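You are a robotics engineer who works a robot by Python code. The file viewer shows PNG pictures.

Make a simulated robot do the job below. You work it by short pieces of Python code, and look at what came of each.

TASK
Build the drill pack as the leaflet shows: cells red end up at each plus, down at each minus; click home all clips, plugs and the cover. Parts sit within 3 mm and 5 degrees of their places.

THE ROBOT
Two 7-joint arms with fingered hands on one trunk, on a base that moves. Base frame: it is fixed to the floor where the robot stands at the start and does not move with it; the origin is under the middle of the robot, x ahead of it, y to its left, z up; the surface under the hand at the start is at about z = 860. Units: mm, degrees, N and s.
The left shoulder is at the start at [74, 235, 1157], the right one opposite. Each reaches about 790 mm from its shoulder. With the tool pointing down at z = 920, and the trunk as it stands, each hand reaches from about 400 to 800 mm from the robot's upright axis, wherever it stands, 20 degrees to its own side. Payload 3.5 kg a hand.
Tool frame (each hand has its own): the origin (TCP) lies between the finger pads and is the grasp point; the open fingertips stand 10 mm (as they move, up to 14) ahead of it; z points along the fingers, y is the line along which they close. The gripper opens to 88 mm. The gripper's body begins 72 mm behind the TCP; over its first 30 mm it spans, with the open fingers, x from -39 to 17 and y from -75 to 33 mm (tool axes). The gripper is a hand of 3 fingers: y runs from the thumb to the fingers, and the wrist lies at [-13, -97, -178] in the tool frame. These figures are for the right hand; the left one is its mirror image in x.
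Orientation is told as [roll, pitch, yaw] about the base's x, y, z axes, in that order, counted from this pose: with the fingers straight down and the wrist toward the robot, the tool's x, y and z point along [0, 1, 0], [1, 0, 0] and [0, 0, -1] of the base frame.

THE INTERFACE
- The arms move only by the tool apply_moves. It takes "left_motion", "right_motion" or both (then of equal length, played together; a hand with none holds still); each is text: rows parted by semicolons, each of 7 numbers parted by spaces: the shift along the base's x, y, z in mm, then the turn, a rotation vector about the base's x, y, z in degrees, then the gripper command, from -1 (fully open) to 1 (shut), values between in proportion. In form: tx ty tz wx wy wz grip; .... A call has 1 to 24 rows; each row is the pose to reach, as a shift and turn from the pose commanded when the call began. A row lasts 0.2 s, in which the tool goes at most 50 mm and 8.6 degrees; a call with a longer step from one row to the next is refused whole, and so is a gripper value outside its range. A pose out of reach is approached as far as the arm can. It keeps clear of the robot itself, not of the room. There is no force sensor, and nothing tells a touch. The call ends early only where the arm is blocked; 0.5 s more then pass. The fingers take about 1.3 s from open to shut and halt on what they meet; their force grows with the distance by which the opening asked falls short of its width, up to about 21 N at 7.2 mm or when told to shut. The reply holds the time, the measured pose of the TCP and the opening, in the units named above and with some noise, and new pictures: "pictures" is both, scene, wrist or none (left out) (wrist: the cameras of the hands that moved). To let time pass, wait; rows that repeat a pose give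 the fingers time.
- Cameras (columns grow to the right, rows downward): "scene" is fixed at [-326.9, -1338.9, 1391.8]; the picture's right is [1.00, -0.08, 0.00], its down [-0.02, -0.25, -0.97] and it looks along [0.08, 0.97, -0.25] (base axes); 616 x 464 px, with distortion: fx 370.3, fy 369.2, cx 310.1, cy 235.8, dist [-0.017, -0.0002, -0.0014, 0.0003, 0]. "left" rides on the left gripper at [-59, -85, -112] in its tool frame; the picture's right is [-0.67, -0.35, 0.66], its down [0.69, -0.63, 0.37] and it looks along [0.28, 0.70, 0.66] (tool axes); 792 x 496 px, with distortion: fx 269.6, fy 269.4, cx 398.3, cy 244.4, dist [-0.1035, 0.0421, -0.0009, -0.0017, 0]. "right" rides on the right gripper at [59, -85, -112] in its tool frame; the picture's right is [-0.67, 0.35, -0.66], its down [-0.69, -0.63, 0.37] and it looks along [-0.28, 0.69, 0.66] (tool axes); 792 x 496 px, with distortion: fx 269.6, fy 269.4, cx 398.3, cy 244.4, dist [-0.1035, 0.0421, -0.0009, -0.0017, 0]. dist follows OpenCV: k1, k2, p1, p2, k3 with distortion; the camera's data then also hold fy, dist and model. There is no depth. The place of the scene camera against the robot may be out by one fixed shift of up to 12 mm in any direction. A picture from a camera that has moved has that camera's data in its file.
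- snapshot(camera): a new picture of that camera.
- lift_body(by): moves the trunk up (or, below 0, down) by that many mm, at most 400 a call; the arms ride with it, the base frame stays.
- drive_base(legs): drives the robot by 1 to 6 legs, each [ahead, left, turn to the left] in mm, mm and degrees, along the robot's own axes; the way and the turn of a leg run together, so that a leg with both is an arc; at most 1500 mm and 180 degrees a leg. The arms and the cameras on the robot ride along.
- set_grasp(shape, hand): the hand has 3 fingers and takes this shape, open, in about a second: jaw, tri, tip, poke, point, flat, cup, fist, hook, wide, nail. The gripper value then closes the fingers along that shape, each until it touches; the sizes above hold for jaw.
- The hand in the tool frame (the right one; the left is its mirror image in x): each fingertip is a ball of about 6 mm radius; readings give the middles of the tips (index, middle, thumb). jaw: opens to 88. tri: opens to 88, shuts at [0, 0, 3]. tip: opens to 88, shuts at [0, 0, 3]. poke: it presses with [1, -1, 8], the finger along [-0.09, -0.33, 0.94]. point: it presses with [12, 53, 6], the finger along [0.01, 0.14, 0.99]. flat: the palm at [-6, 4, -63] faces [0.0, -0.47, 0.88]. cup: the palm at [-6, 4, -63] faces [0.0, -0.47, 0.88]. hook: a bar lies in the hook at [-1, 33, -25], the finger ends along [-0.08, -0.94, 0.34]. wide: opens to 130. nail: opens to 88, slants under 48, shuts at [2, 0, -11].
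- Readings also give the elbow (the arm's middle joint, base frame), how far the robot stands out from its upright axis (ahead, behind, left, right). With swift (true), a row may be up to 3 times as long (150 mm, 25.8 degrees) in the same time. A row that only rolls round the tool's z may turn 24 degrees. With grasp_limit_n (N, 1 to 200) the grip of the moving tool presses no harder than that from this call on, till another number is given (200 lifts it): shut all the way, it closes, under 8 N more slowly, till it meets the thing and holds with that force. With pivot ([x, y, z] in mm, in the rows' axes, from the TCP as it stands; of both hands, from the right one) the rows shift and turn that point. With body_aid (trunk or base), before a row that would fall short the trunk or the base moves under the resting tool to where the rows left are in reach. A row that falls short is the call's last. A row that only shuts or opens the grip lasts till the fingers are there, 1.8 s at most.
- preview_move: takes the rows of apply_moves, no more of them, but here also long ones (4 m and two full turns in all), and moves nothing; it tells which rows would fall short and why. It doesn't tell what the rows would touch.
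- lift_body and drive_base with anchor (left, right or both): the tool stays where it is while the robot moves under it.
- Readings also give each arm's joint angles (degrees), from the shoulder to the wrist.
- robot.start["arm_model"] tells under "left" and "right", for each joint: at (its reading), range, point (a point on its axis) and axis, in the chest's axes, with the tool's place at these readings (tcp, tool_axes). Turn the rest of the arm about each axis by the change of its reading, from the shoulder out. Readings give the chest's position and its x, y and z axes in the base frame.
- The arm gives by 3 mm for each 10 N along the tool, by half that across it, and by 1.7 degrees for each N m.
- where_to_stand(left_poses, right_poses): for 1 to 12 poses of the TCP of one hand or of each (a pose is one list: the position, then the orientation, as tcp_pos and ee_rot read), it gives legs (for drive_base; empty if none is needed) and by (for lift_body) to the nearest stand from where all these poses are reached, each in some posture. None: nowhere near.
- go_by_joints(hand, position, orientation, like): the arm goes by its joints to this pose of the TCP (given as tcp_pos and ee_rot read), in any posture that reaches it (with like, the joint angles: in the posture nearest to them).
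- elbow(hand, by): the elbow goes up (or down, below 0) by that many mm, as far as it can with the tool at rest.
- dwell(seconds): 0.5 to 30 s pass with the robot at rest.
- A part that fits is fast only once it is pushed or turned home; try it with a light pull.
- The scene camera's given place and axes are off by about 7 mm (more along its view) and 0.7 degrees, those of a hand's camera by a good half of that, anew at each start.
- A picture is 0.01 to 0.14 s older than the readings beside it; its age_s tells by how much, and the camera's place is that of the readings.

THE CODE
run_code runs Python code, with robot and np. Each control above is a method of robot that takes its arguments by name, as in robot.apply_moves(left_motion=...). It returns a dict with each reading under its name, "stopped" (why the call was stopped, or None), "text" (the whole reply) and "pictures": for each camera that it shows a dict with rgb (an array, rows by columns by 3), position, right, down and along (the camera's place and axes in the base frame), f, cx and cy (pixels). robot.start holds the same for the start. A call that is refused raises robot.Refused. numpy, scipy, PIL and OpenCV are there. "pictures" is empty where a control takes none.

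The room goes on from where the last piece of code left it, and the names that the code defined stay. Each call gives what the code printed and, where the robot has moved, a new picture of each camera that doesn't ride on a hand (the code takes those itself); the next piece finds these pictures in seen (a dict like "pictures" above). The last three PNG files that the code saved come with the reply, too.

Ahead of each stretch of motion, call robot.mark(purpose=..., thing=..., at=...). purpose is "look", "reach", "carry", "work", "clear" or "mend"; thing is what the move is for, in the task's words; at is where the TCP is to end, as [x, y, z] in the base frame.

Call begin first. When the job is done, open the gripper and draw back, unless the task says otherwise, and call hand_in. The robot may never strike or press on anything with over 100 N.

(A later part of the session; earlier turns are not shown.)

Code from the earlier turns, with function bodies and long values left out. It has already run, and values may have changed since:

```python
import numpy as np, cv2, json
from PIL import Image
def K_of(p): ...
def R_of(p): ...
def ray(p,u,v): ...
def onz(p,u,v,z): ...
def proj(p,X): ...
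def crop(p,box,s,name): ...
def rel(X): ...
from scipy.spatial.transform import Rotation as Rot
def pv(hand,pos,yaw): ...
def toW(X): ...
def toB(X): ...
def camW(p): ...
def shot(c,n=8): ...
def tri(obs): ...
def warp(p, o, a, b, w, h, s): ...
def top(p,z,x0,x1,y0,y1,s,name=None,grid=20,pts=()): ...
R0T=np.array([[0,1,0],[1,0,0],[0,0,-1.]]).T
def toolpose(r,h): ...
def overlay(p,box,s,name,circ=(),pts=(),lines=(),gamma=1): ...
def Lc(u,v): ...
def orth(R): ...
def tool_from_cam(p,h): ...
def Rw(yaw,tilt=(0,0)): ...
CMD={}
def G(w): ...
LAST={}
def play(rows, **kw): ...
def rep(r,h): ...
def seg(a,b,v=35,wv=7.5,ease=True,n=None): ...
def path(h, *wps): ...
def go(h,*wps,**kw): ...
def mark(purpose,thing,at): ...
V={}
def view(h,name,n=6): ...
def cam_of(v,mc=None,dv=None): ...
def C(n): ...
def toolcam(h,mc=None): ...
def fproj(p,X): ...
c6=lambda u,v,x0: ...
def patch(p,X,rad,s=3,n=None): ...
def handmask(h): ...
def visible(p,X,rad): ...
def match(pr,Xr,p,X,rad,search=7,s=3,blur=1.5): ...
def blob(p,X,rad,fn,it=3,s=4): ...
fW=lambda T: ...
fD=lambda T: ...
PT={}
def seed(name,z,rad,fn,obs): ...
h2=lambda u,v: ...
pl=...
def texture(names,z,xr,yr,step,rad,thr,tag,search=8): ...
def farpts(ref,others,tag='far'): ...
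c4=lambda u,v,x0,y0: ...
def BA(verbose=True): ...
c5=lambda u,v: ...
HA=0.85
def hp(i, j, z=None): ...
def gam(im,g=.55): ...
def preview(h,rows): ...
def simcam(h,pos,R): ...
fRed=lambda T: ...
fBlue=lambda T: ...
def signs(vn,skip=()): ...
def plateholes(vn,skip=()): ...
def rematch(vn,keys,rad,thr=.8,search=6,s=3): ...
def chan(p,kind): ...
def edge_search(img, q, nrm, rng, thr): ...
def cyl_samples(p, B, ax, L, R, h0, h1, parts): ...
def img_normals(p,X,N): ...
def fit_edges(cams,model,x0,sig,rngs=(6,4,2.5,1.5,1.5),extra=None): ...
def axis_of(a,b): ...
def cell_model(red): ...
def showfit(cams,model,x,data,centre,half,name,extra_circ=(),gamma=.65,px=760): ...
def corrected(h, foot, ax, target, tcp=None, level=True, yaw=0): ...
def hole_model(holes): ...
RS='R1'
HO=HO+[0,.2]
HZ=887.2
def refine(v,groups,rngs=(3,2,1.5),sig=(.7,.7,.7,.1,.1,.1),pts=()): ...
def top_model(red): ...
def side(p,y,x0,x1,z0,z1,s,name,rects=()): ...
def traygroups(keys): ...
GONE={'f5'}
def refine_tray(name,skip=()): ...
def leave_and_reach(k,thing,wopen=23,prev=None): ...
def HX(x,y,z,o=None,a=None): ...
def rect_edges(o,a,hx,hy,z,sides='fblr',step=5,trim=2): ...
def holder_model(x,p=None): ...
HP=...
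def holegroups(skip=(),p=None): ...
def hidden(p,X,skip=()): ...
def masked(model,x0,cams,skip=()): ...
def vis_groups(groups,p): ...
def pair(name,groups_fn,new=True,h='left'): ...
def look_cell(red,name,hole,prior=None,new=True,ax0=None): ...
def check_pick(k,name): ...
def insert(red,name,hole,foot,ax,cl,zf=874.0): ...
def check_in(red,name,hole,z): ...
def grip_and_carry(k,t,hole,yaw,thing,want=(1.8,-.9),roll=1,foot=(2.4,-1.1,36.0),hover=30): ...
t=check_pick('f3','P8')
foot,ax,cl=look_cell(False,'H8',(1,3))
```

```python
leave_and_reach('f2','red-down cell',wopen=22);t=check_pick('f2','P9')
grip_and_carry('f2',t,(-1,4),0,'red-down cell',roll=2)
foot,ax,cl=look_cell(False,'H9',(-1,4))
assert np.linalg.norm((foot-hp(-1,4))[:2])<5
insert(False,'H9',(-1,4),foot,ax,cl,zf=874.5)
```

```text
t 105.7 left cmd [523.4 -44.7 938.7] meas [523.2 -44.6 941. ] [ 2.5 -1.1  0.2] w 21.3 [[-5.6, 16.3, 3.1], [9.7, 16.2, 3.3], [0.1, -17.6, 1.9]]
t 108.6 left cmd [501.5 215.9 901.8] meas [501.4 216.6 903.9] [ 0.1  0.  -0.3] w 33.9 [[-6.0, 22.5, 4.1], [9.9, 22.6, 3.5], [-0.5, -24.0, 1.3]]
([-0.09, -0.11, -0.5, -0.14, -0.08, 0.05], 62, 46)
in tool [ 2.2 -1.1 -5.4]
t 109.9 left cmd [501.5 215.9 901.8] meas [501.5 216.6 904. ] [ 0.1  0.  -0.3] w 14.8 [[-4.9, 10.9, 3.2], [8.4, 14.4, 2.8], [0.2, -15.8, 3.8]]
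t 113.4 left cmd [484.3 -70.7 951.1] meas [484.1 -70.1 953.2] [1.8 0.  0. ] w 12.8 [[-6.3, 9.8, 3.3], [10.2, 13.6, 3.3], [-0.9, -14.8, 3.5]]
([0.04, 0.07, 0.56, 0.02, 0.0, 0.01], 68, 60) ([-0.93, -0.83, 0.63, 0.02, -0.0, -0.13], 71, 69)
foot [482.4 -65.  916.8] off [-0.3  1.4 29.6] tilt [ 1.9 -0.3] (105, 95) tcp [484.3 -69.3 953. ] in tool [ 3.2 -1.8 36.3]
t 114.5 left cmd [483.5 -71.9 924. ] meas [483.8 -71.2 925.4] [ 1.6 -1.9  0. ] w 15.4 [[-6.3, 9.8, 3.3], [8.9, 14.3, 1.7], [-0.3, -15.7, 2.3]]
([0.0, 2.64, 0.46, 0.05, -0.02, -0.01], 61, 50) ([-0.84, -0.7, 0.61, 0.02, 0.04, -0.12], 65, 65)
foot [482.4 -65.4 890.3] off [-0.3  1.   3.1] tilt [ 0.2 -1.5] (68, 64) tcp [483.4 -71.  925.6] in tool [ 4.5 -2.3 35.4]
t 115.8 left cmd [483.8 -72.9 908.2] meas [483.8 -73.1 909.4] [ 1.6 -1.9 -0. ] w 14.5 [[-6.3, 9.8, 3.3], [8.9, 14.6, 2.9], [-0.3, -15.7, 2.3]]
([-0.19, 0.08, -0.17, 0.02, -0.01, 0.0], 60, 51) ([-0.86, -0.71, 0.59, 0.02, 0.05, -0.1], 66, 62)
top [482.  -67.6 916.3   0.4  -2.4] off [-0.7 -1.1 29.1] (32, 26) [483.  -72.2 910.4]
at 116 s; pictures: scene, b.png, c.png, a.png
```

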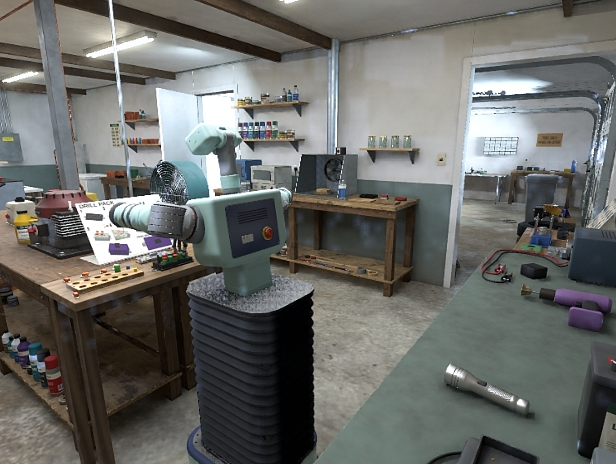

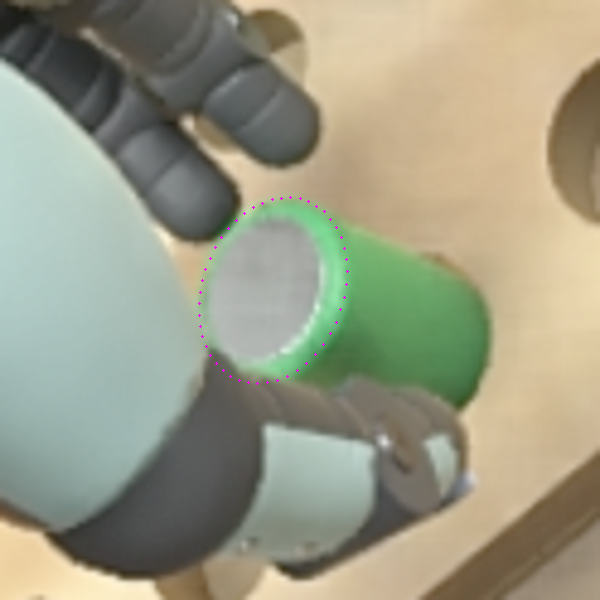

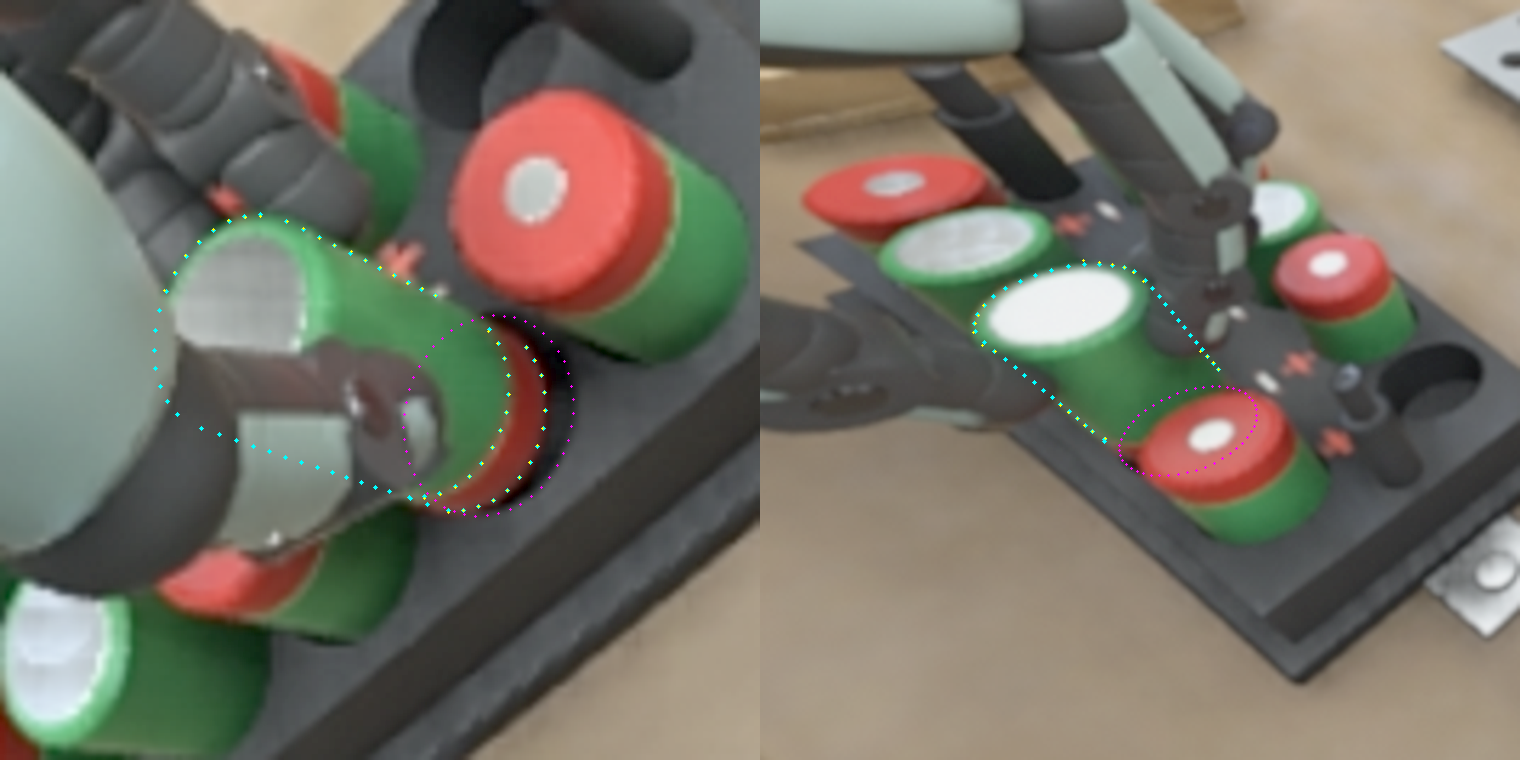

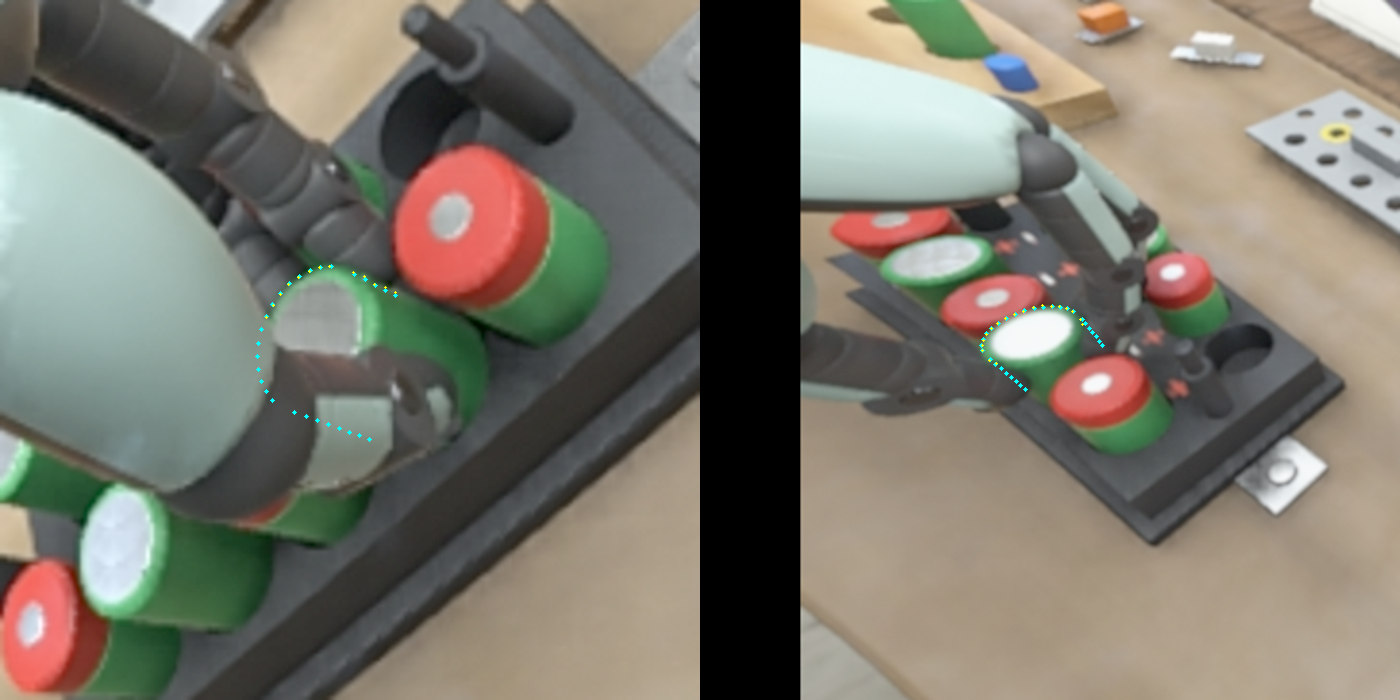

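```python
leave_and_reach('b1','red-down cell',wopen=22);t=check_pick('b1','P10')
grip_and_carry('b1',t,(1,5),-12,'red-down cell',roll=1.7)
foot,ax,cl=look_cell(False,'H10',(1,5))
crop(V['RH10'],(0,120,330,400),3.5,'a.png')
```

```text
t 117.5 left cmd [483.8 -72.9 938.2] meas [482.1 -73.6 939.6] [ 1.5 -2.   0. ] w 21.7 [[-5.6, 16.6, 2.9], [10.5, 17.5, 3.1], [-0.3, -17.6, 3.4]]
t 120.4 left cmd [557.7 177.3 901.8] meas [557.3 176.6 902.8] [ 0.2 -0.1 -0.2] w 34.5 [[-5.9, 22.9, 2.8], [10.7, 22.8, 2.7], [0.1, -24.2, 1.8]]
([-1.5, -0.16, -0.43, -0.01, -0.01, -0.04], 42, 24)
in tool [ 2.9 -1.3 -6.2]
t 122.5 left cmd [557.4 178.2 901.8] meas [556.6 178.8 903.6] [ 0.2 -0.1 -0.2] w 18.4 [[-5.0, 13.2, 3.6], [9.4, 15.3, 2.9], [-0.6, -13.7, 1.9]]
t 126.0 left cmd [524.  -96.1 951.1] meas [523.3 -96.3 953.1] [  1.3   0.2 -12.2] w 18.4 [[-5.0, 13.2, 3.6], [8.6, 15.1, 2.4], [-0.2, -13.0, 1.0]]
([0.62, 0.51, 0.33, 0.05, 0.02, -0.12], 52, 46) ([-0.96, -0.54, 0.36, -0.02, -0.02, -0.12], 52, 50)
foot [523.1 -93.  919. ] off [-0.1 -1.1 31.8] tilt [1.6 0. ] (107, 103) tcp [523.4 -95.6 953.1] in tool [ 1.6 -0.8 34.1]
at 126 s; pictures: scene, b.png, c.png, a.png
```

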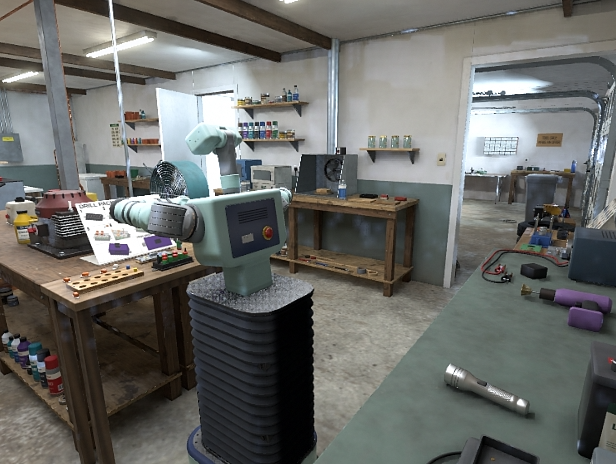

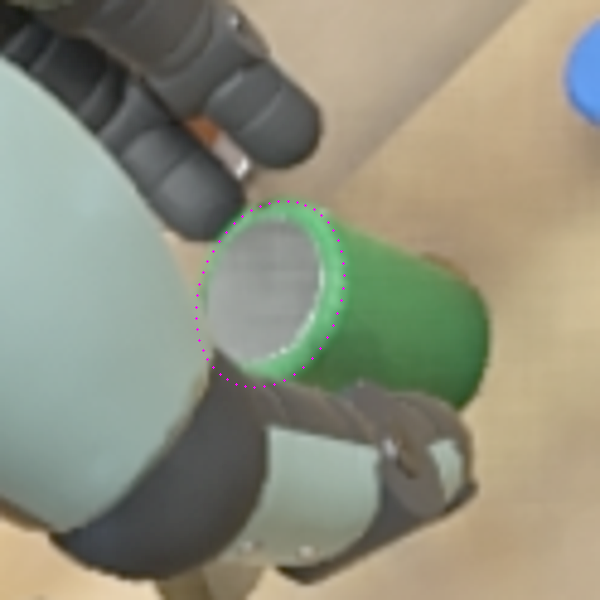

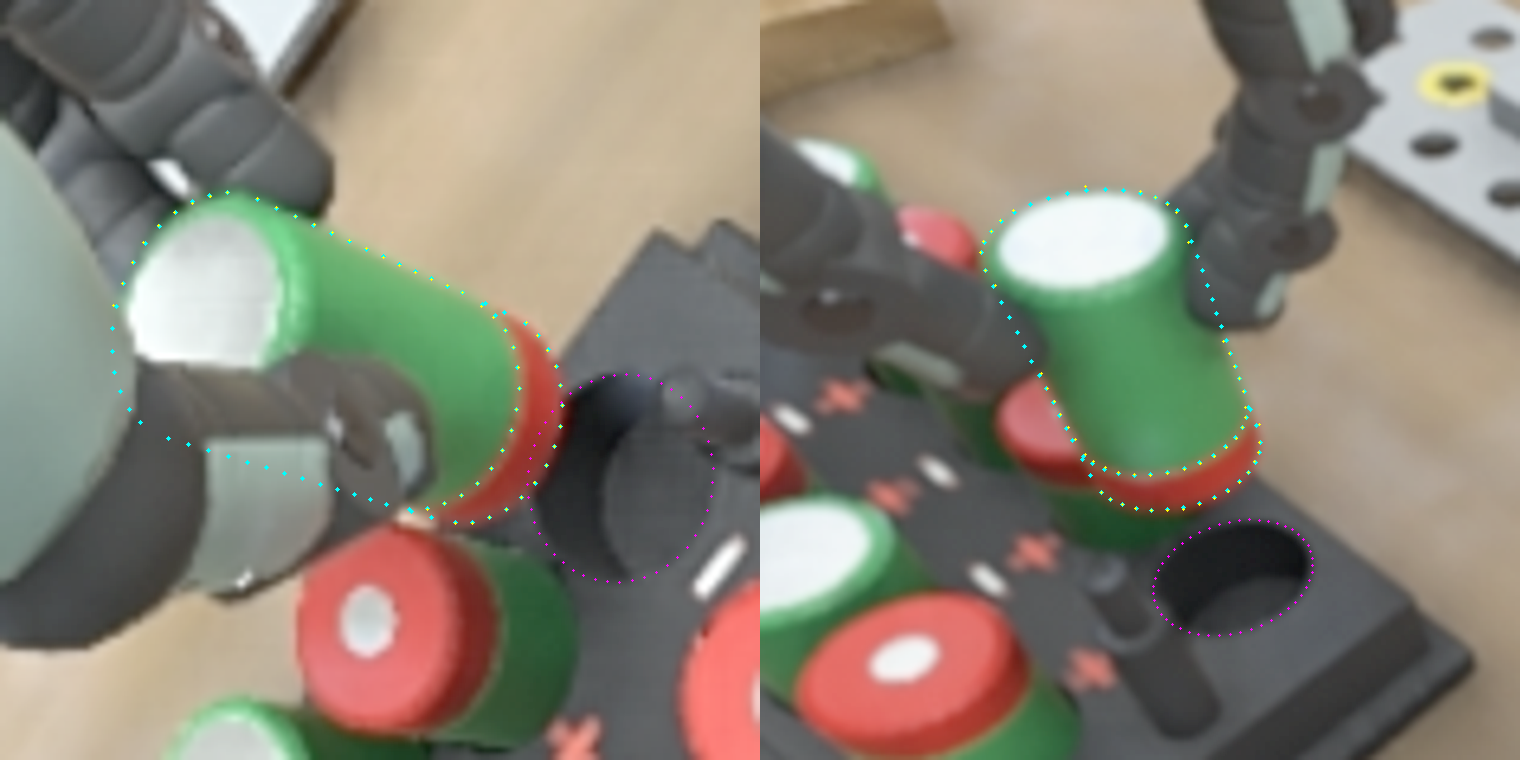

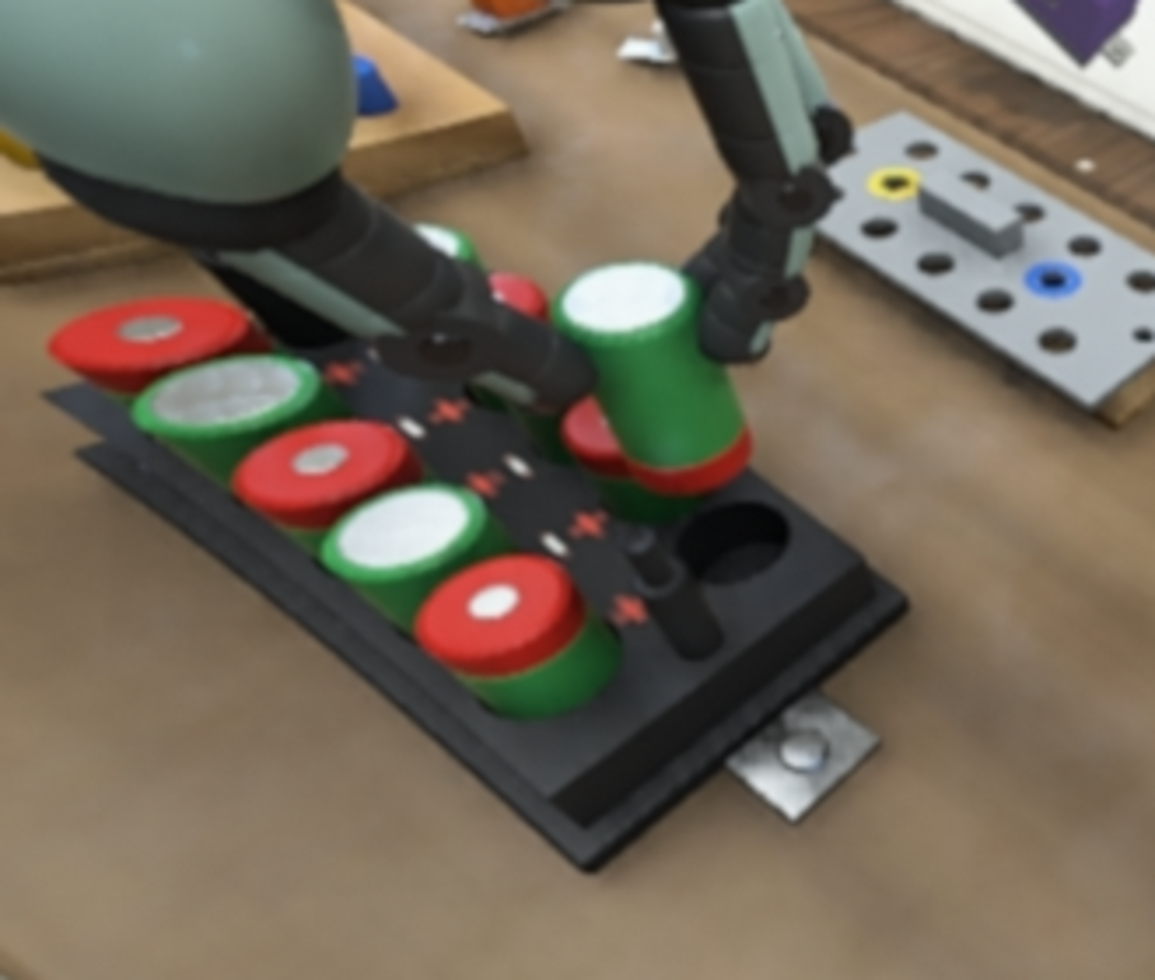

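```python
insert(False,'H10',(1,5),foot,ax,cl,zf=875.5)
print({k:PT[k] for k in pl})
a=top(C('L0'),879.3,600,700,-130,50,8);b=top(C('R1'),879.3,600,700,-130,50,8)
Image.fromarray(np.vstack([a,b])).save('b.png')
```

```text
t 127.0 left cmd [523.1 -94.9 921.8] meas [521.  -94.2 925.2] [  1.8  -1.6 -12.1] w 18.4 [[-5.0, 13.2, 3.6], [8.6, 15.1, 2.4], [-0.2, -13.0, 1.0]]
([-0.5, 1.4, 0.29, 0.06, 0.03, -0.11], 48, 44) ([-0.92, -0.47, 0.28, -0.03, -0.03, -0.1], 50, 47)
foot [523.2 -91.7 890.1] off [0.1 0.2 2.9] tilt [0.  0.2] (102, 94) tcp [522.3 -94.3 924.3] in tool [ 1.6 -0.7 34.3]
t 128.1 left cmd [523.  -95.1 907.2] meas [521.8 -95.7 909.2] [  1.8  -1.6 -12.1] w 18.5 [[-5.0, 13.2, 3.6], [8.6, 15.1, 2.4], [-0.2, -13.0, 1.0]]
([-0.69, 2.06, 1.25, 0.03, 0.03, -0.01], 45, 39) ([-1.02, -0.37, 0.14, -0.03, -0.02, -0.11], 50, 47)
top [522.5 -91.4 916.9  -0.6   0.1] off [-0.6  0.4 29.7] (35, 33) [521.8 -94.2 909.6]
{'pA': array([645.6,  31.2, 879.3]), 'p1f': array([626. ,  13.8, 879.1]), 'p2f': array([626.5, -12.1, 879.2]), 'p3f': array([627.1, -37.9, 879.2]), 'p4f': array([627.4, -63.9, 879.3]), 'p5f': array([627.9, -89.7, 879.3]), 'p1b': array([665.9,  14.6, 879.3]), 'p2b': array([666.4, -11.4, 879.1]), 'p4b': array([667.2, -63.1, 879.4]), 'p5b': array([667.8, -88.9, 879.4]), 'pB': array([ 648.1, -106.3,  879.2]), 'pY': array([645.9,   4.3, 879.8]), 'pBl': array([647.3, -68.6, 879.1])}
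at 128 s; pictures: scene, c.png, a.png, b.png
```

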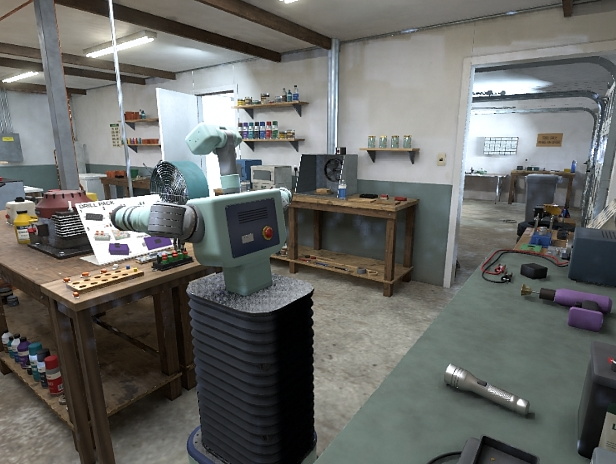

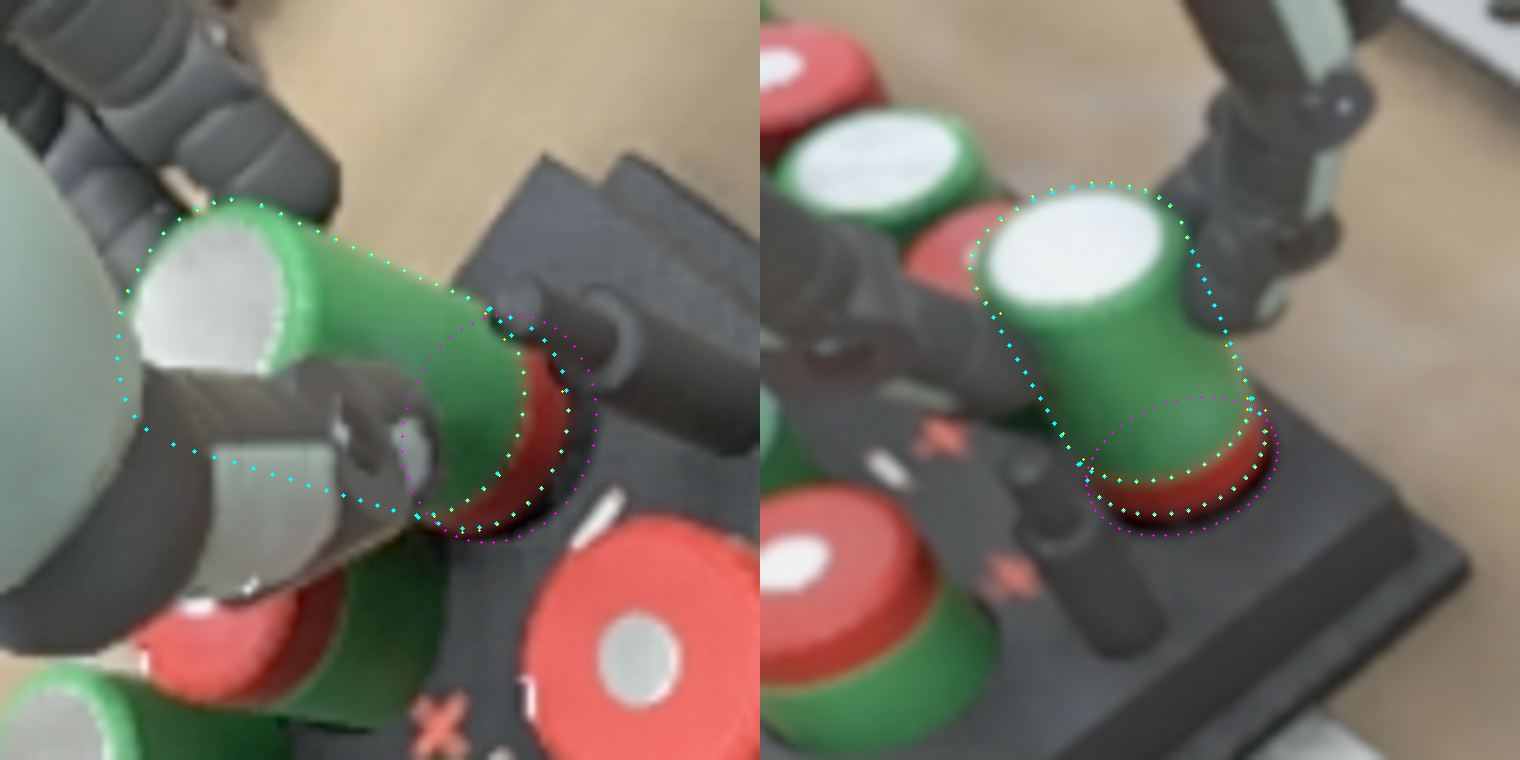

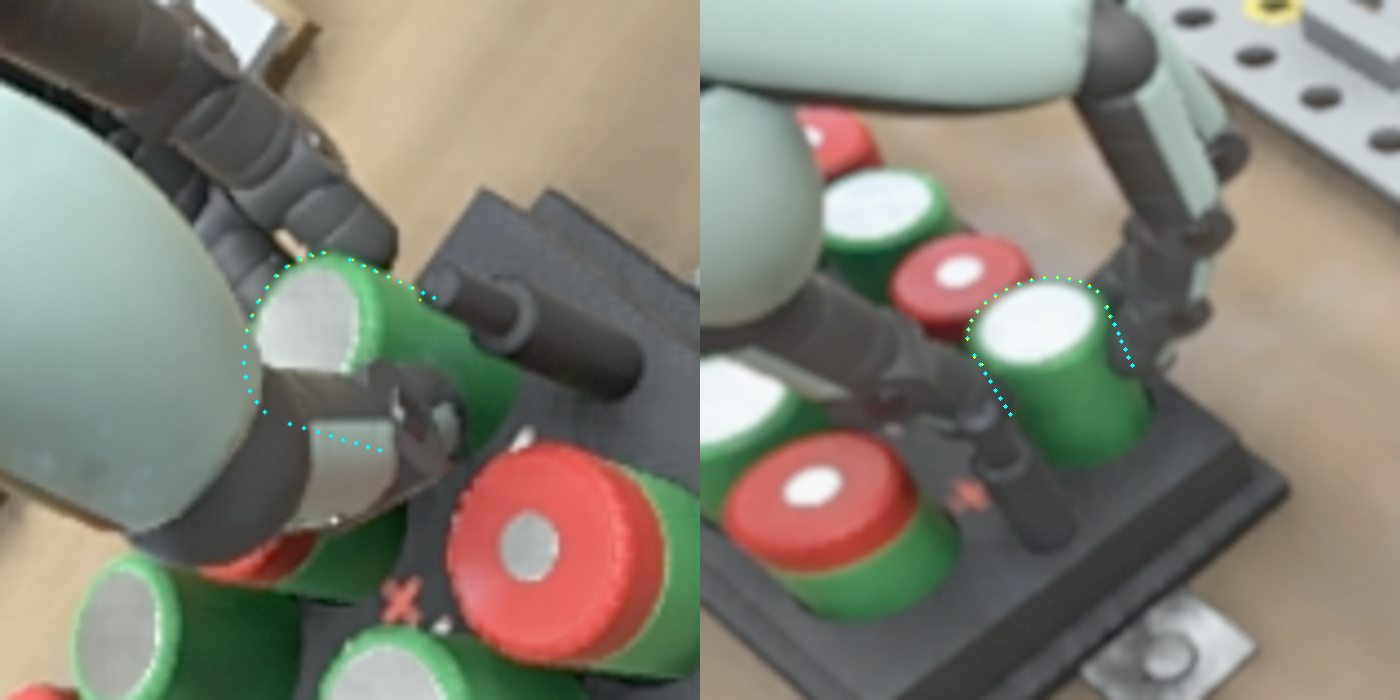

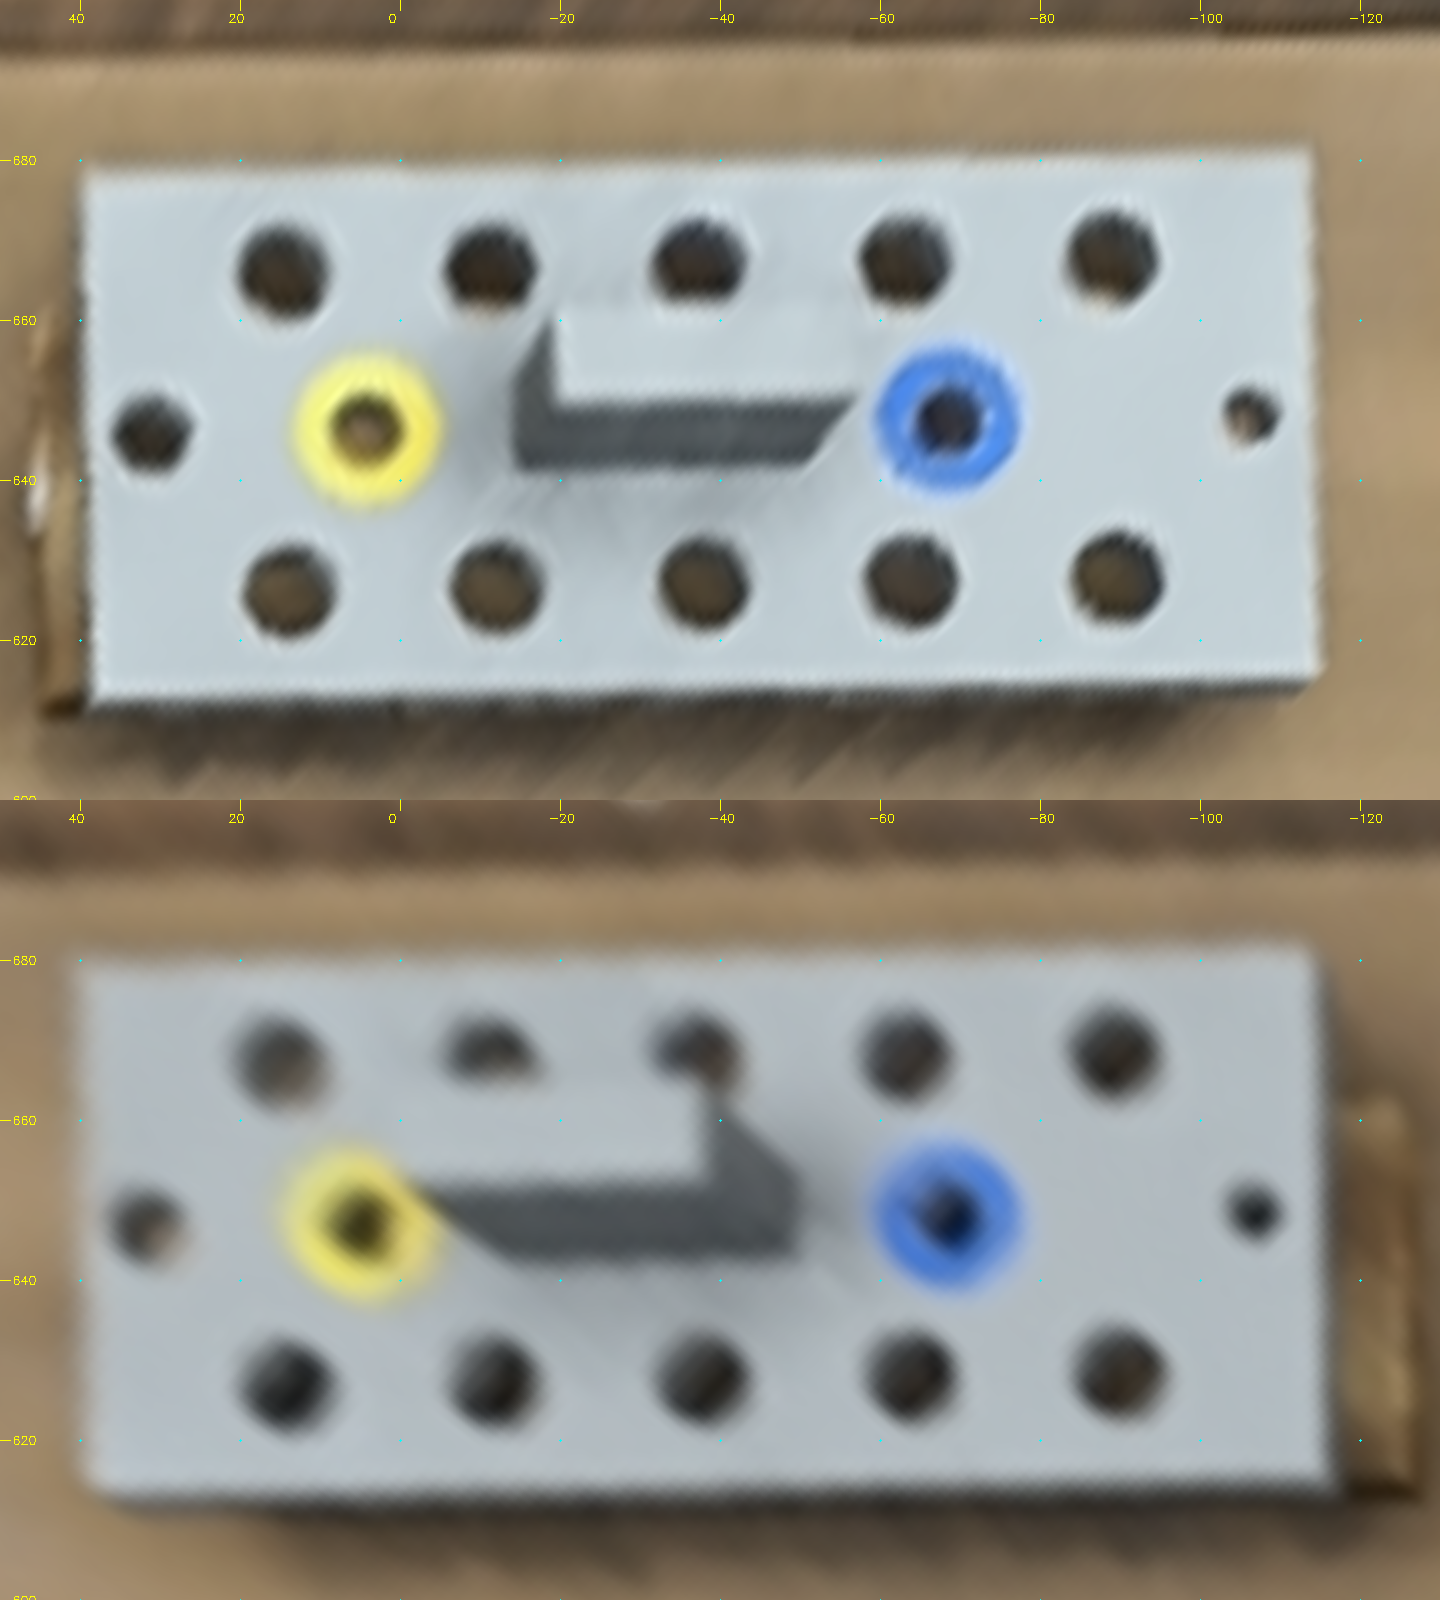

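```python
PLC=np.array([646.9,-37.55,879.3]);PLA=1.04
p0=CMD['left']['p']
mark('clear','red-down cell',p0+[0,0,30])
go('left',dict(w=22,n=1),dict(d=[0,0,8],n=1),dict(d=[0,0,22],n=1))
tg=np.array([648.2,-36.0,888.6])
mark('reach','plate',tg)
go('left',dict(p=[545,-86,948],n=1),dict(p=[630,-44,935],yaw=1.0,w=26,v=35),dict(p=tg+[-2,0,28],n=1),dict(p=tg+[0,0,12],n=1),dict(p=tg+[0,0,1.5],n=2))
PH={'pA':(0,68.7,5),'pB':(0,-68.7,3.5),'pY':(0,41.9,4.5),'pBl':(0,-31.0,4.3)}
for j in range(1,6):
    PH['p%df'%j]=(-20,26*(3-j),5.9);PH['p%db'%j]=(20,26*(3-j),5.9)
def PR(x): return Rot.from_euler('xyz',x[3:6],degrees=True).as_matrix()
def plate_model(keys=None,edges='fblr'):
    def model(x,p):
        R=PR(x);X=[];N=[]
        for k,(a,b,r_) in PH.items():
            if keys is not None and k not in keys: continue
            for th in np.linspace(0,2*np.pi,12,endpoint=False):
                n=R@np.array([np.cos(th),np.sin(th),0]);X.append(x[:3]+R@np.array([a,b,0])+r_*n);N.append((n,np.cross(R[:,2],n)))
        out=[(np.array(X),N,'lum',-1,8)] if X else []
        if edges:
            E,M=rect_edges([0,0],0,PHX,PHY,0,edges,12)
            out.append((x[:3]+E@R.T,[(R@a,R@b) for a,b in M],'min',1,8))
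        return out
    return model
PHX,PHY=33.3,76.8
p=view('left','Pl1');q=view('right','RPl1');q['tool']=V[RS]['tool'];q['dv']=V[RS]['dv'].copy()
g=plate_model()(np.r_[PLC,0,0,PLA],None)
print(refine(p,g,sig=(1,1.2,1,.1,.1,.1)));cl=cam_of(p);print(cl['tcp'],cl['Rt'].T@(PLC-cl['tcp']))
showfit([cl,cam_of(q)],plate_model(),np.r_[PLC,0,0,PLA],None,PLC,60,'a.png')
crop(q,(0,120,400,400),3,'b.png')
```

```text
t 129.2 left cmd [523.  -95.1 937.2] meas [521.5 -94.3 939.4] [  1.8  -1.6 -12.1] w 21.5 [[-5.0, 15.7, 3.6], [9.6, 15.7, 2.6], [0.0, -16.4, 2.0]]
t 131.3 left cmd [648.2 -36.  890.1] meas [647.6 -35.8 892.7] [0. 0. 1.] w 26.7 [[-5.0, 18.6, 3.0], [9.3, 18.4, 3.3], [0.3, -18.7, 1.1]]
([-0.08, 2.04, -0.18, -0.02, -0.07, 0.03], 129, 124)
[647.  -34.5 891.7] [-3.1 -0.2 12.4]
at 131 s; pictures: scene, a.png, b.png
```

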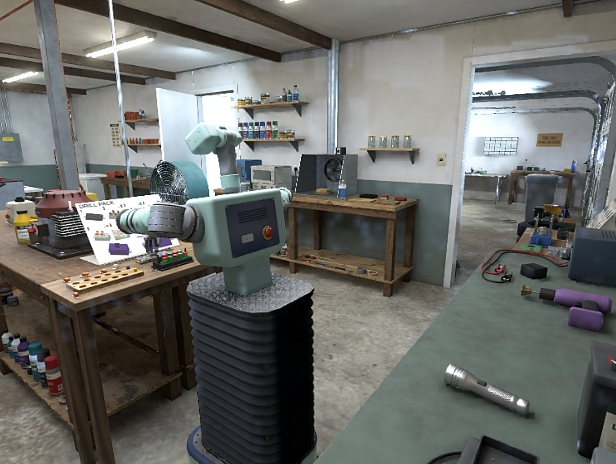

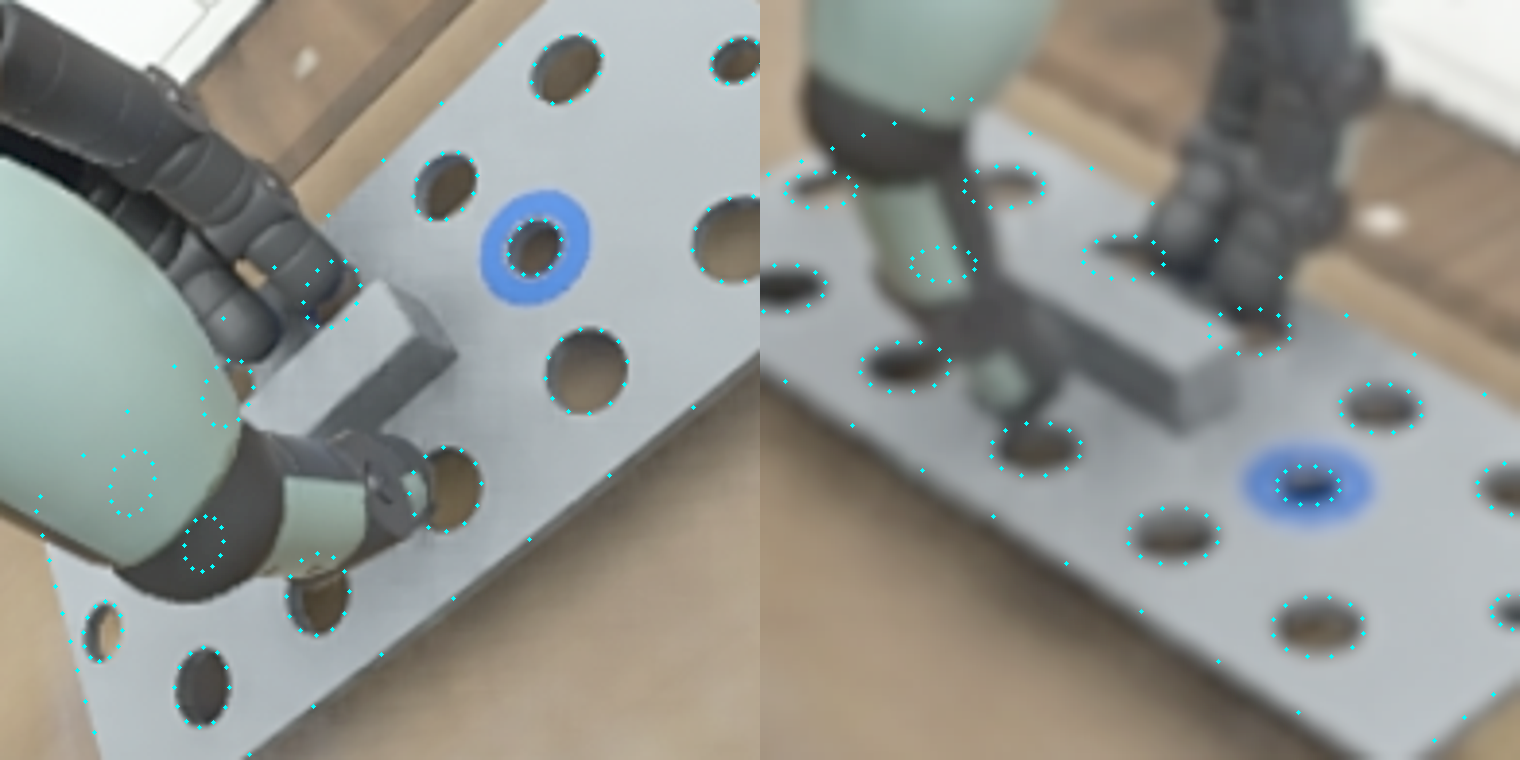

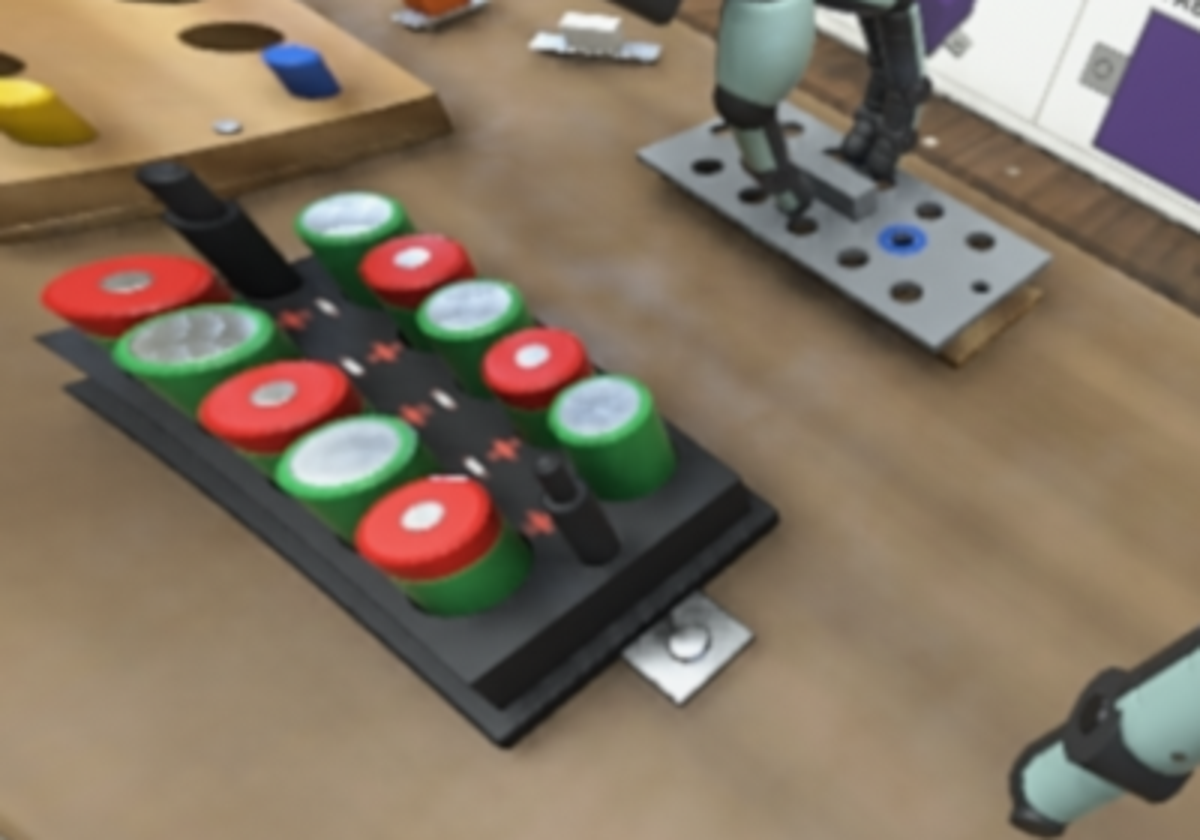

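```python
go('left',dict(d=[.7,0,-2.7],w=20,n=1),dict(w=0,n=1),grasp_limit_n=15)
p=view('left','Pl2');p['dv']=V['Pl1']['dv'].copy();cl=cam_of(p)
x,sd,n,data=fit_edges([cl],plate_model(['p1f','p4f','p5f','p4b','p5b','pB','pBl','pA'],'fr'),np.r_[PLC,0,0,PLA],np.array([3,3,3,3,3,3]),rngs=(4,2.5,1.5,1.5));print(x,sd,n)
tin=cl['Rt'].T@(x[:3]-cl['tcp']);print('in tool',tin)
showfit([cl],plate_model(),x,None,PLC,60,'a.png')
```

```text
t 133.2 left cmd [648.9 -36.  887.4] meas [650.1 -36.2 888.4] [0. 0. 1.] w 8.7 [[-3.4, 8.3, 3.2], [9.0, 8.4, 2.2], [-0.5, -11.5, 1.7]]
[646.5 -36.6 879.6  -0.2   1.1   1.9] [0.1 0.  0.1 0.1 0.2 0.1] (120, 116)
in tool [-3.3 -2.   9.3]
at 133 s; pictures: scene, a.png
```

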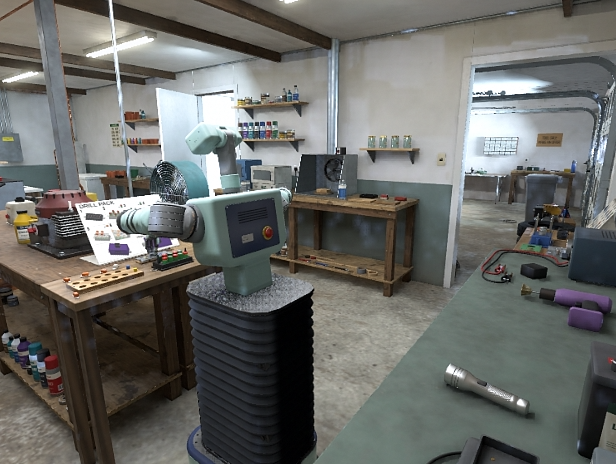

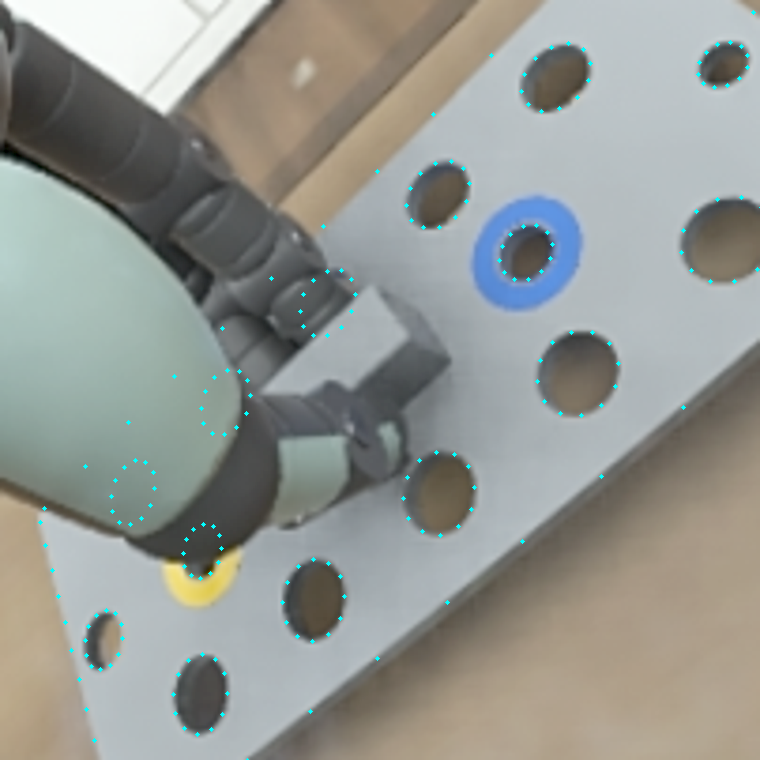

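```python
tg=np.array([HO[0]+2.5,HO[1]+2.1,942.0]);p0=CMD['left']['p']
mark('carry','plate',tg-[0,0,16])
go('left',dict(d=[0,0,16],n=2),dict(p=p0+[-10,0,45],n=1),dict(p=p0+[-35,0,64],n=1),dict(p=tg+[22,0,14],yaw=0.3,v=30),dict(p=tg+[4,0,9],n=1),dict(p=tg,n=1))
def fit_plate(name,x0=None,new=True,tight=False):
    if new: view('left',name,4);view('right','R'+name,4)
    p=V[name];q=V['R'+name];q['tool']=V[RS]['tool'];q['dv']=V['RH10']['dv'].copy();p['dv']=np.array([-.4,1.3,0,0,0,0.])
    cl=cam_of(p)
    if x0 is None: x0=np.r_[cl['tcp']+cl['Rt']@tin,0,0,HA]
    def grp(c):
        out=[]
        for g in vis_groups(holder_model(HP,c),c):
            t=(x0[2]-g[0][:,2])/(c['position'][2]-g[0][:,2]);Q=g[0]+t[:,None]*(c['position']-g[0])
            k=~((abs(Q[:,0]-x0[0])<PHX+4)&(abs(Q[:,1]-x0[1])<PHY+4))
            if k.any(): out.append((g[0][k],[n for n,kk in zip(g[1],k) if kk],*g[2:]))
        return out
    print(refine(p,grp(cl),sig=(1,1.2,1,.1,.1,.1)),refine(q,grp(cam_of(q)),rngs=(1.5,1.5)))
    cl,cr=cam_of(p),cam_of(q)
    def model(x,c): return plate_model(['p1f','p2f','p4f','p5f','p4b','p5b','pB','pBl','pA'],'fr')(x,c) if c is cl else plate_model(['p4f','p5f','p4b','p5b','pB','pBl','p3f'],'fbr')(x,c)
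    x,sd,n,data=fit_edges([cl,cr],model,x0,np.array([3,3,3,3,3,3]),rngs=(5,3,2,1.5,1.5));print('plate',x.round(2).tolist(),sd,n,'off',x[:2]-HO,x[5]-HA,'in tool',cl['Rt'].T@(x[:3]-cl['tcp']))
    showfit([cl,cr],model,x,None,x[:3]-[0,15,8],85,'a.png',px=800)
    return x,cl,cr
x,cl,cr=fit_plate('Pl3')
overlay(cl,(300,170,640,440),4.5,'b.png',circ=[(HX(0,68.7,z),3.6,[0,0,1]) for z in(913,923.5)]+[(HX(0,-68.7,z),2.4,[0,0,1]) for z in(913,923.5)],gamma=.7)
```

```text
t 135.5 left cmd [504.9 -38.  942. ] meas [503.8 -38.1 944.6] [-0.1 -0.2  0. ] w 8.6 [[-3.4, 8.3, 3.2], [9.0, 8.4, 2.2], [-0.5, -11.5, 1.7]]
([0.65, 1.07, 0.77, 0.01, 0.02, -0.02], 32, 32) ([-0.79, -0.3, 0.3, -0.01, 0.04, -0.04], 32, 32)
plate [501.81, -39.57, 934.51, 1.36, 1.7, 1.55] [0.  0.  0.  0.  0.1 0. ] (240, 232) off [-0.5  0.6] 0.6963060018094226 in tool [-3.2 -2.   9.5]
at 136 s; pictures: scene, a.png, b.png
```

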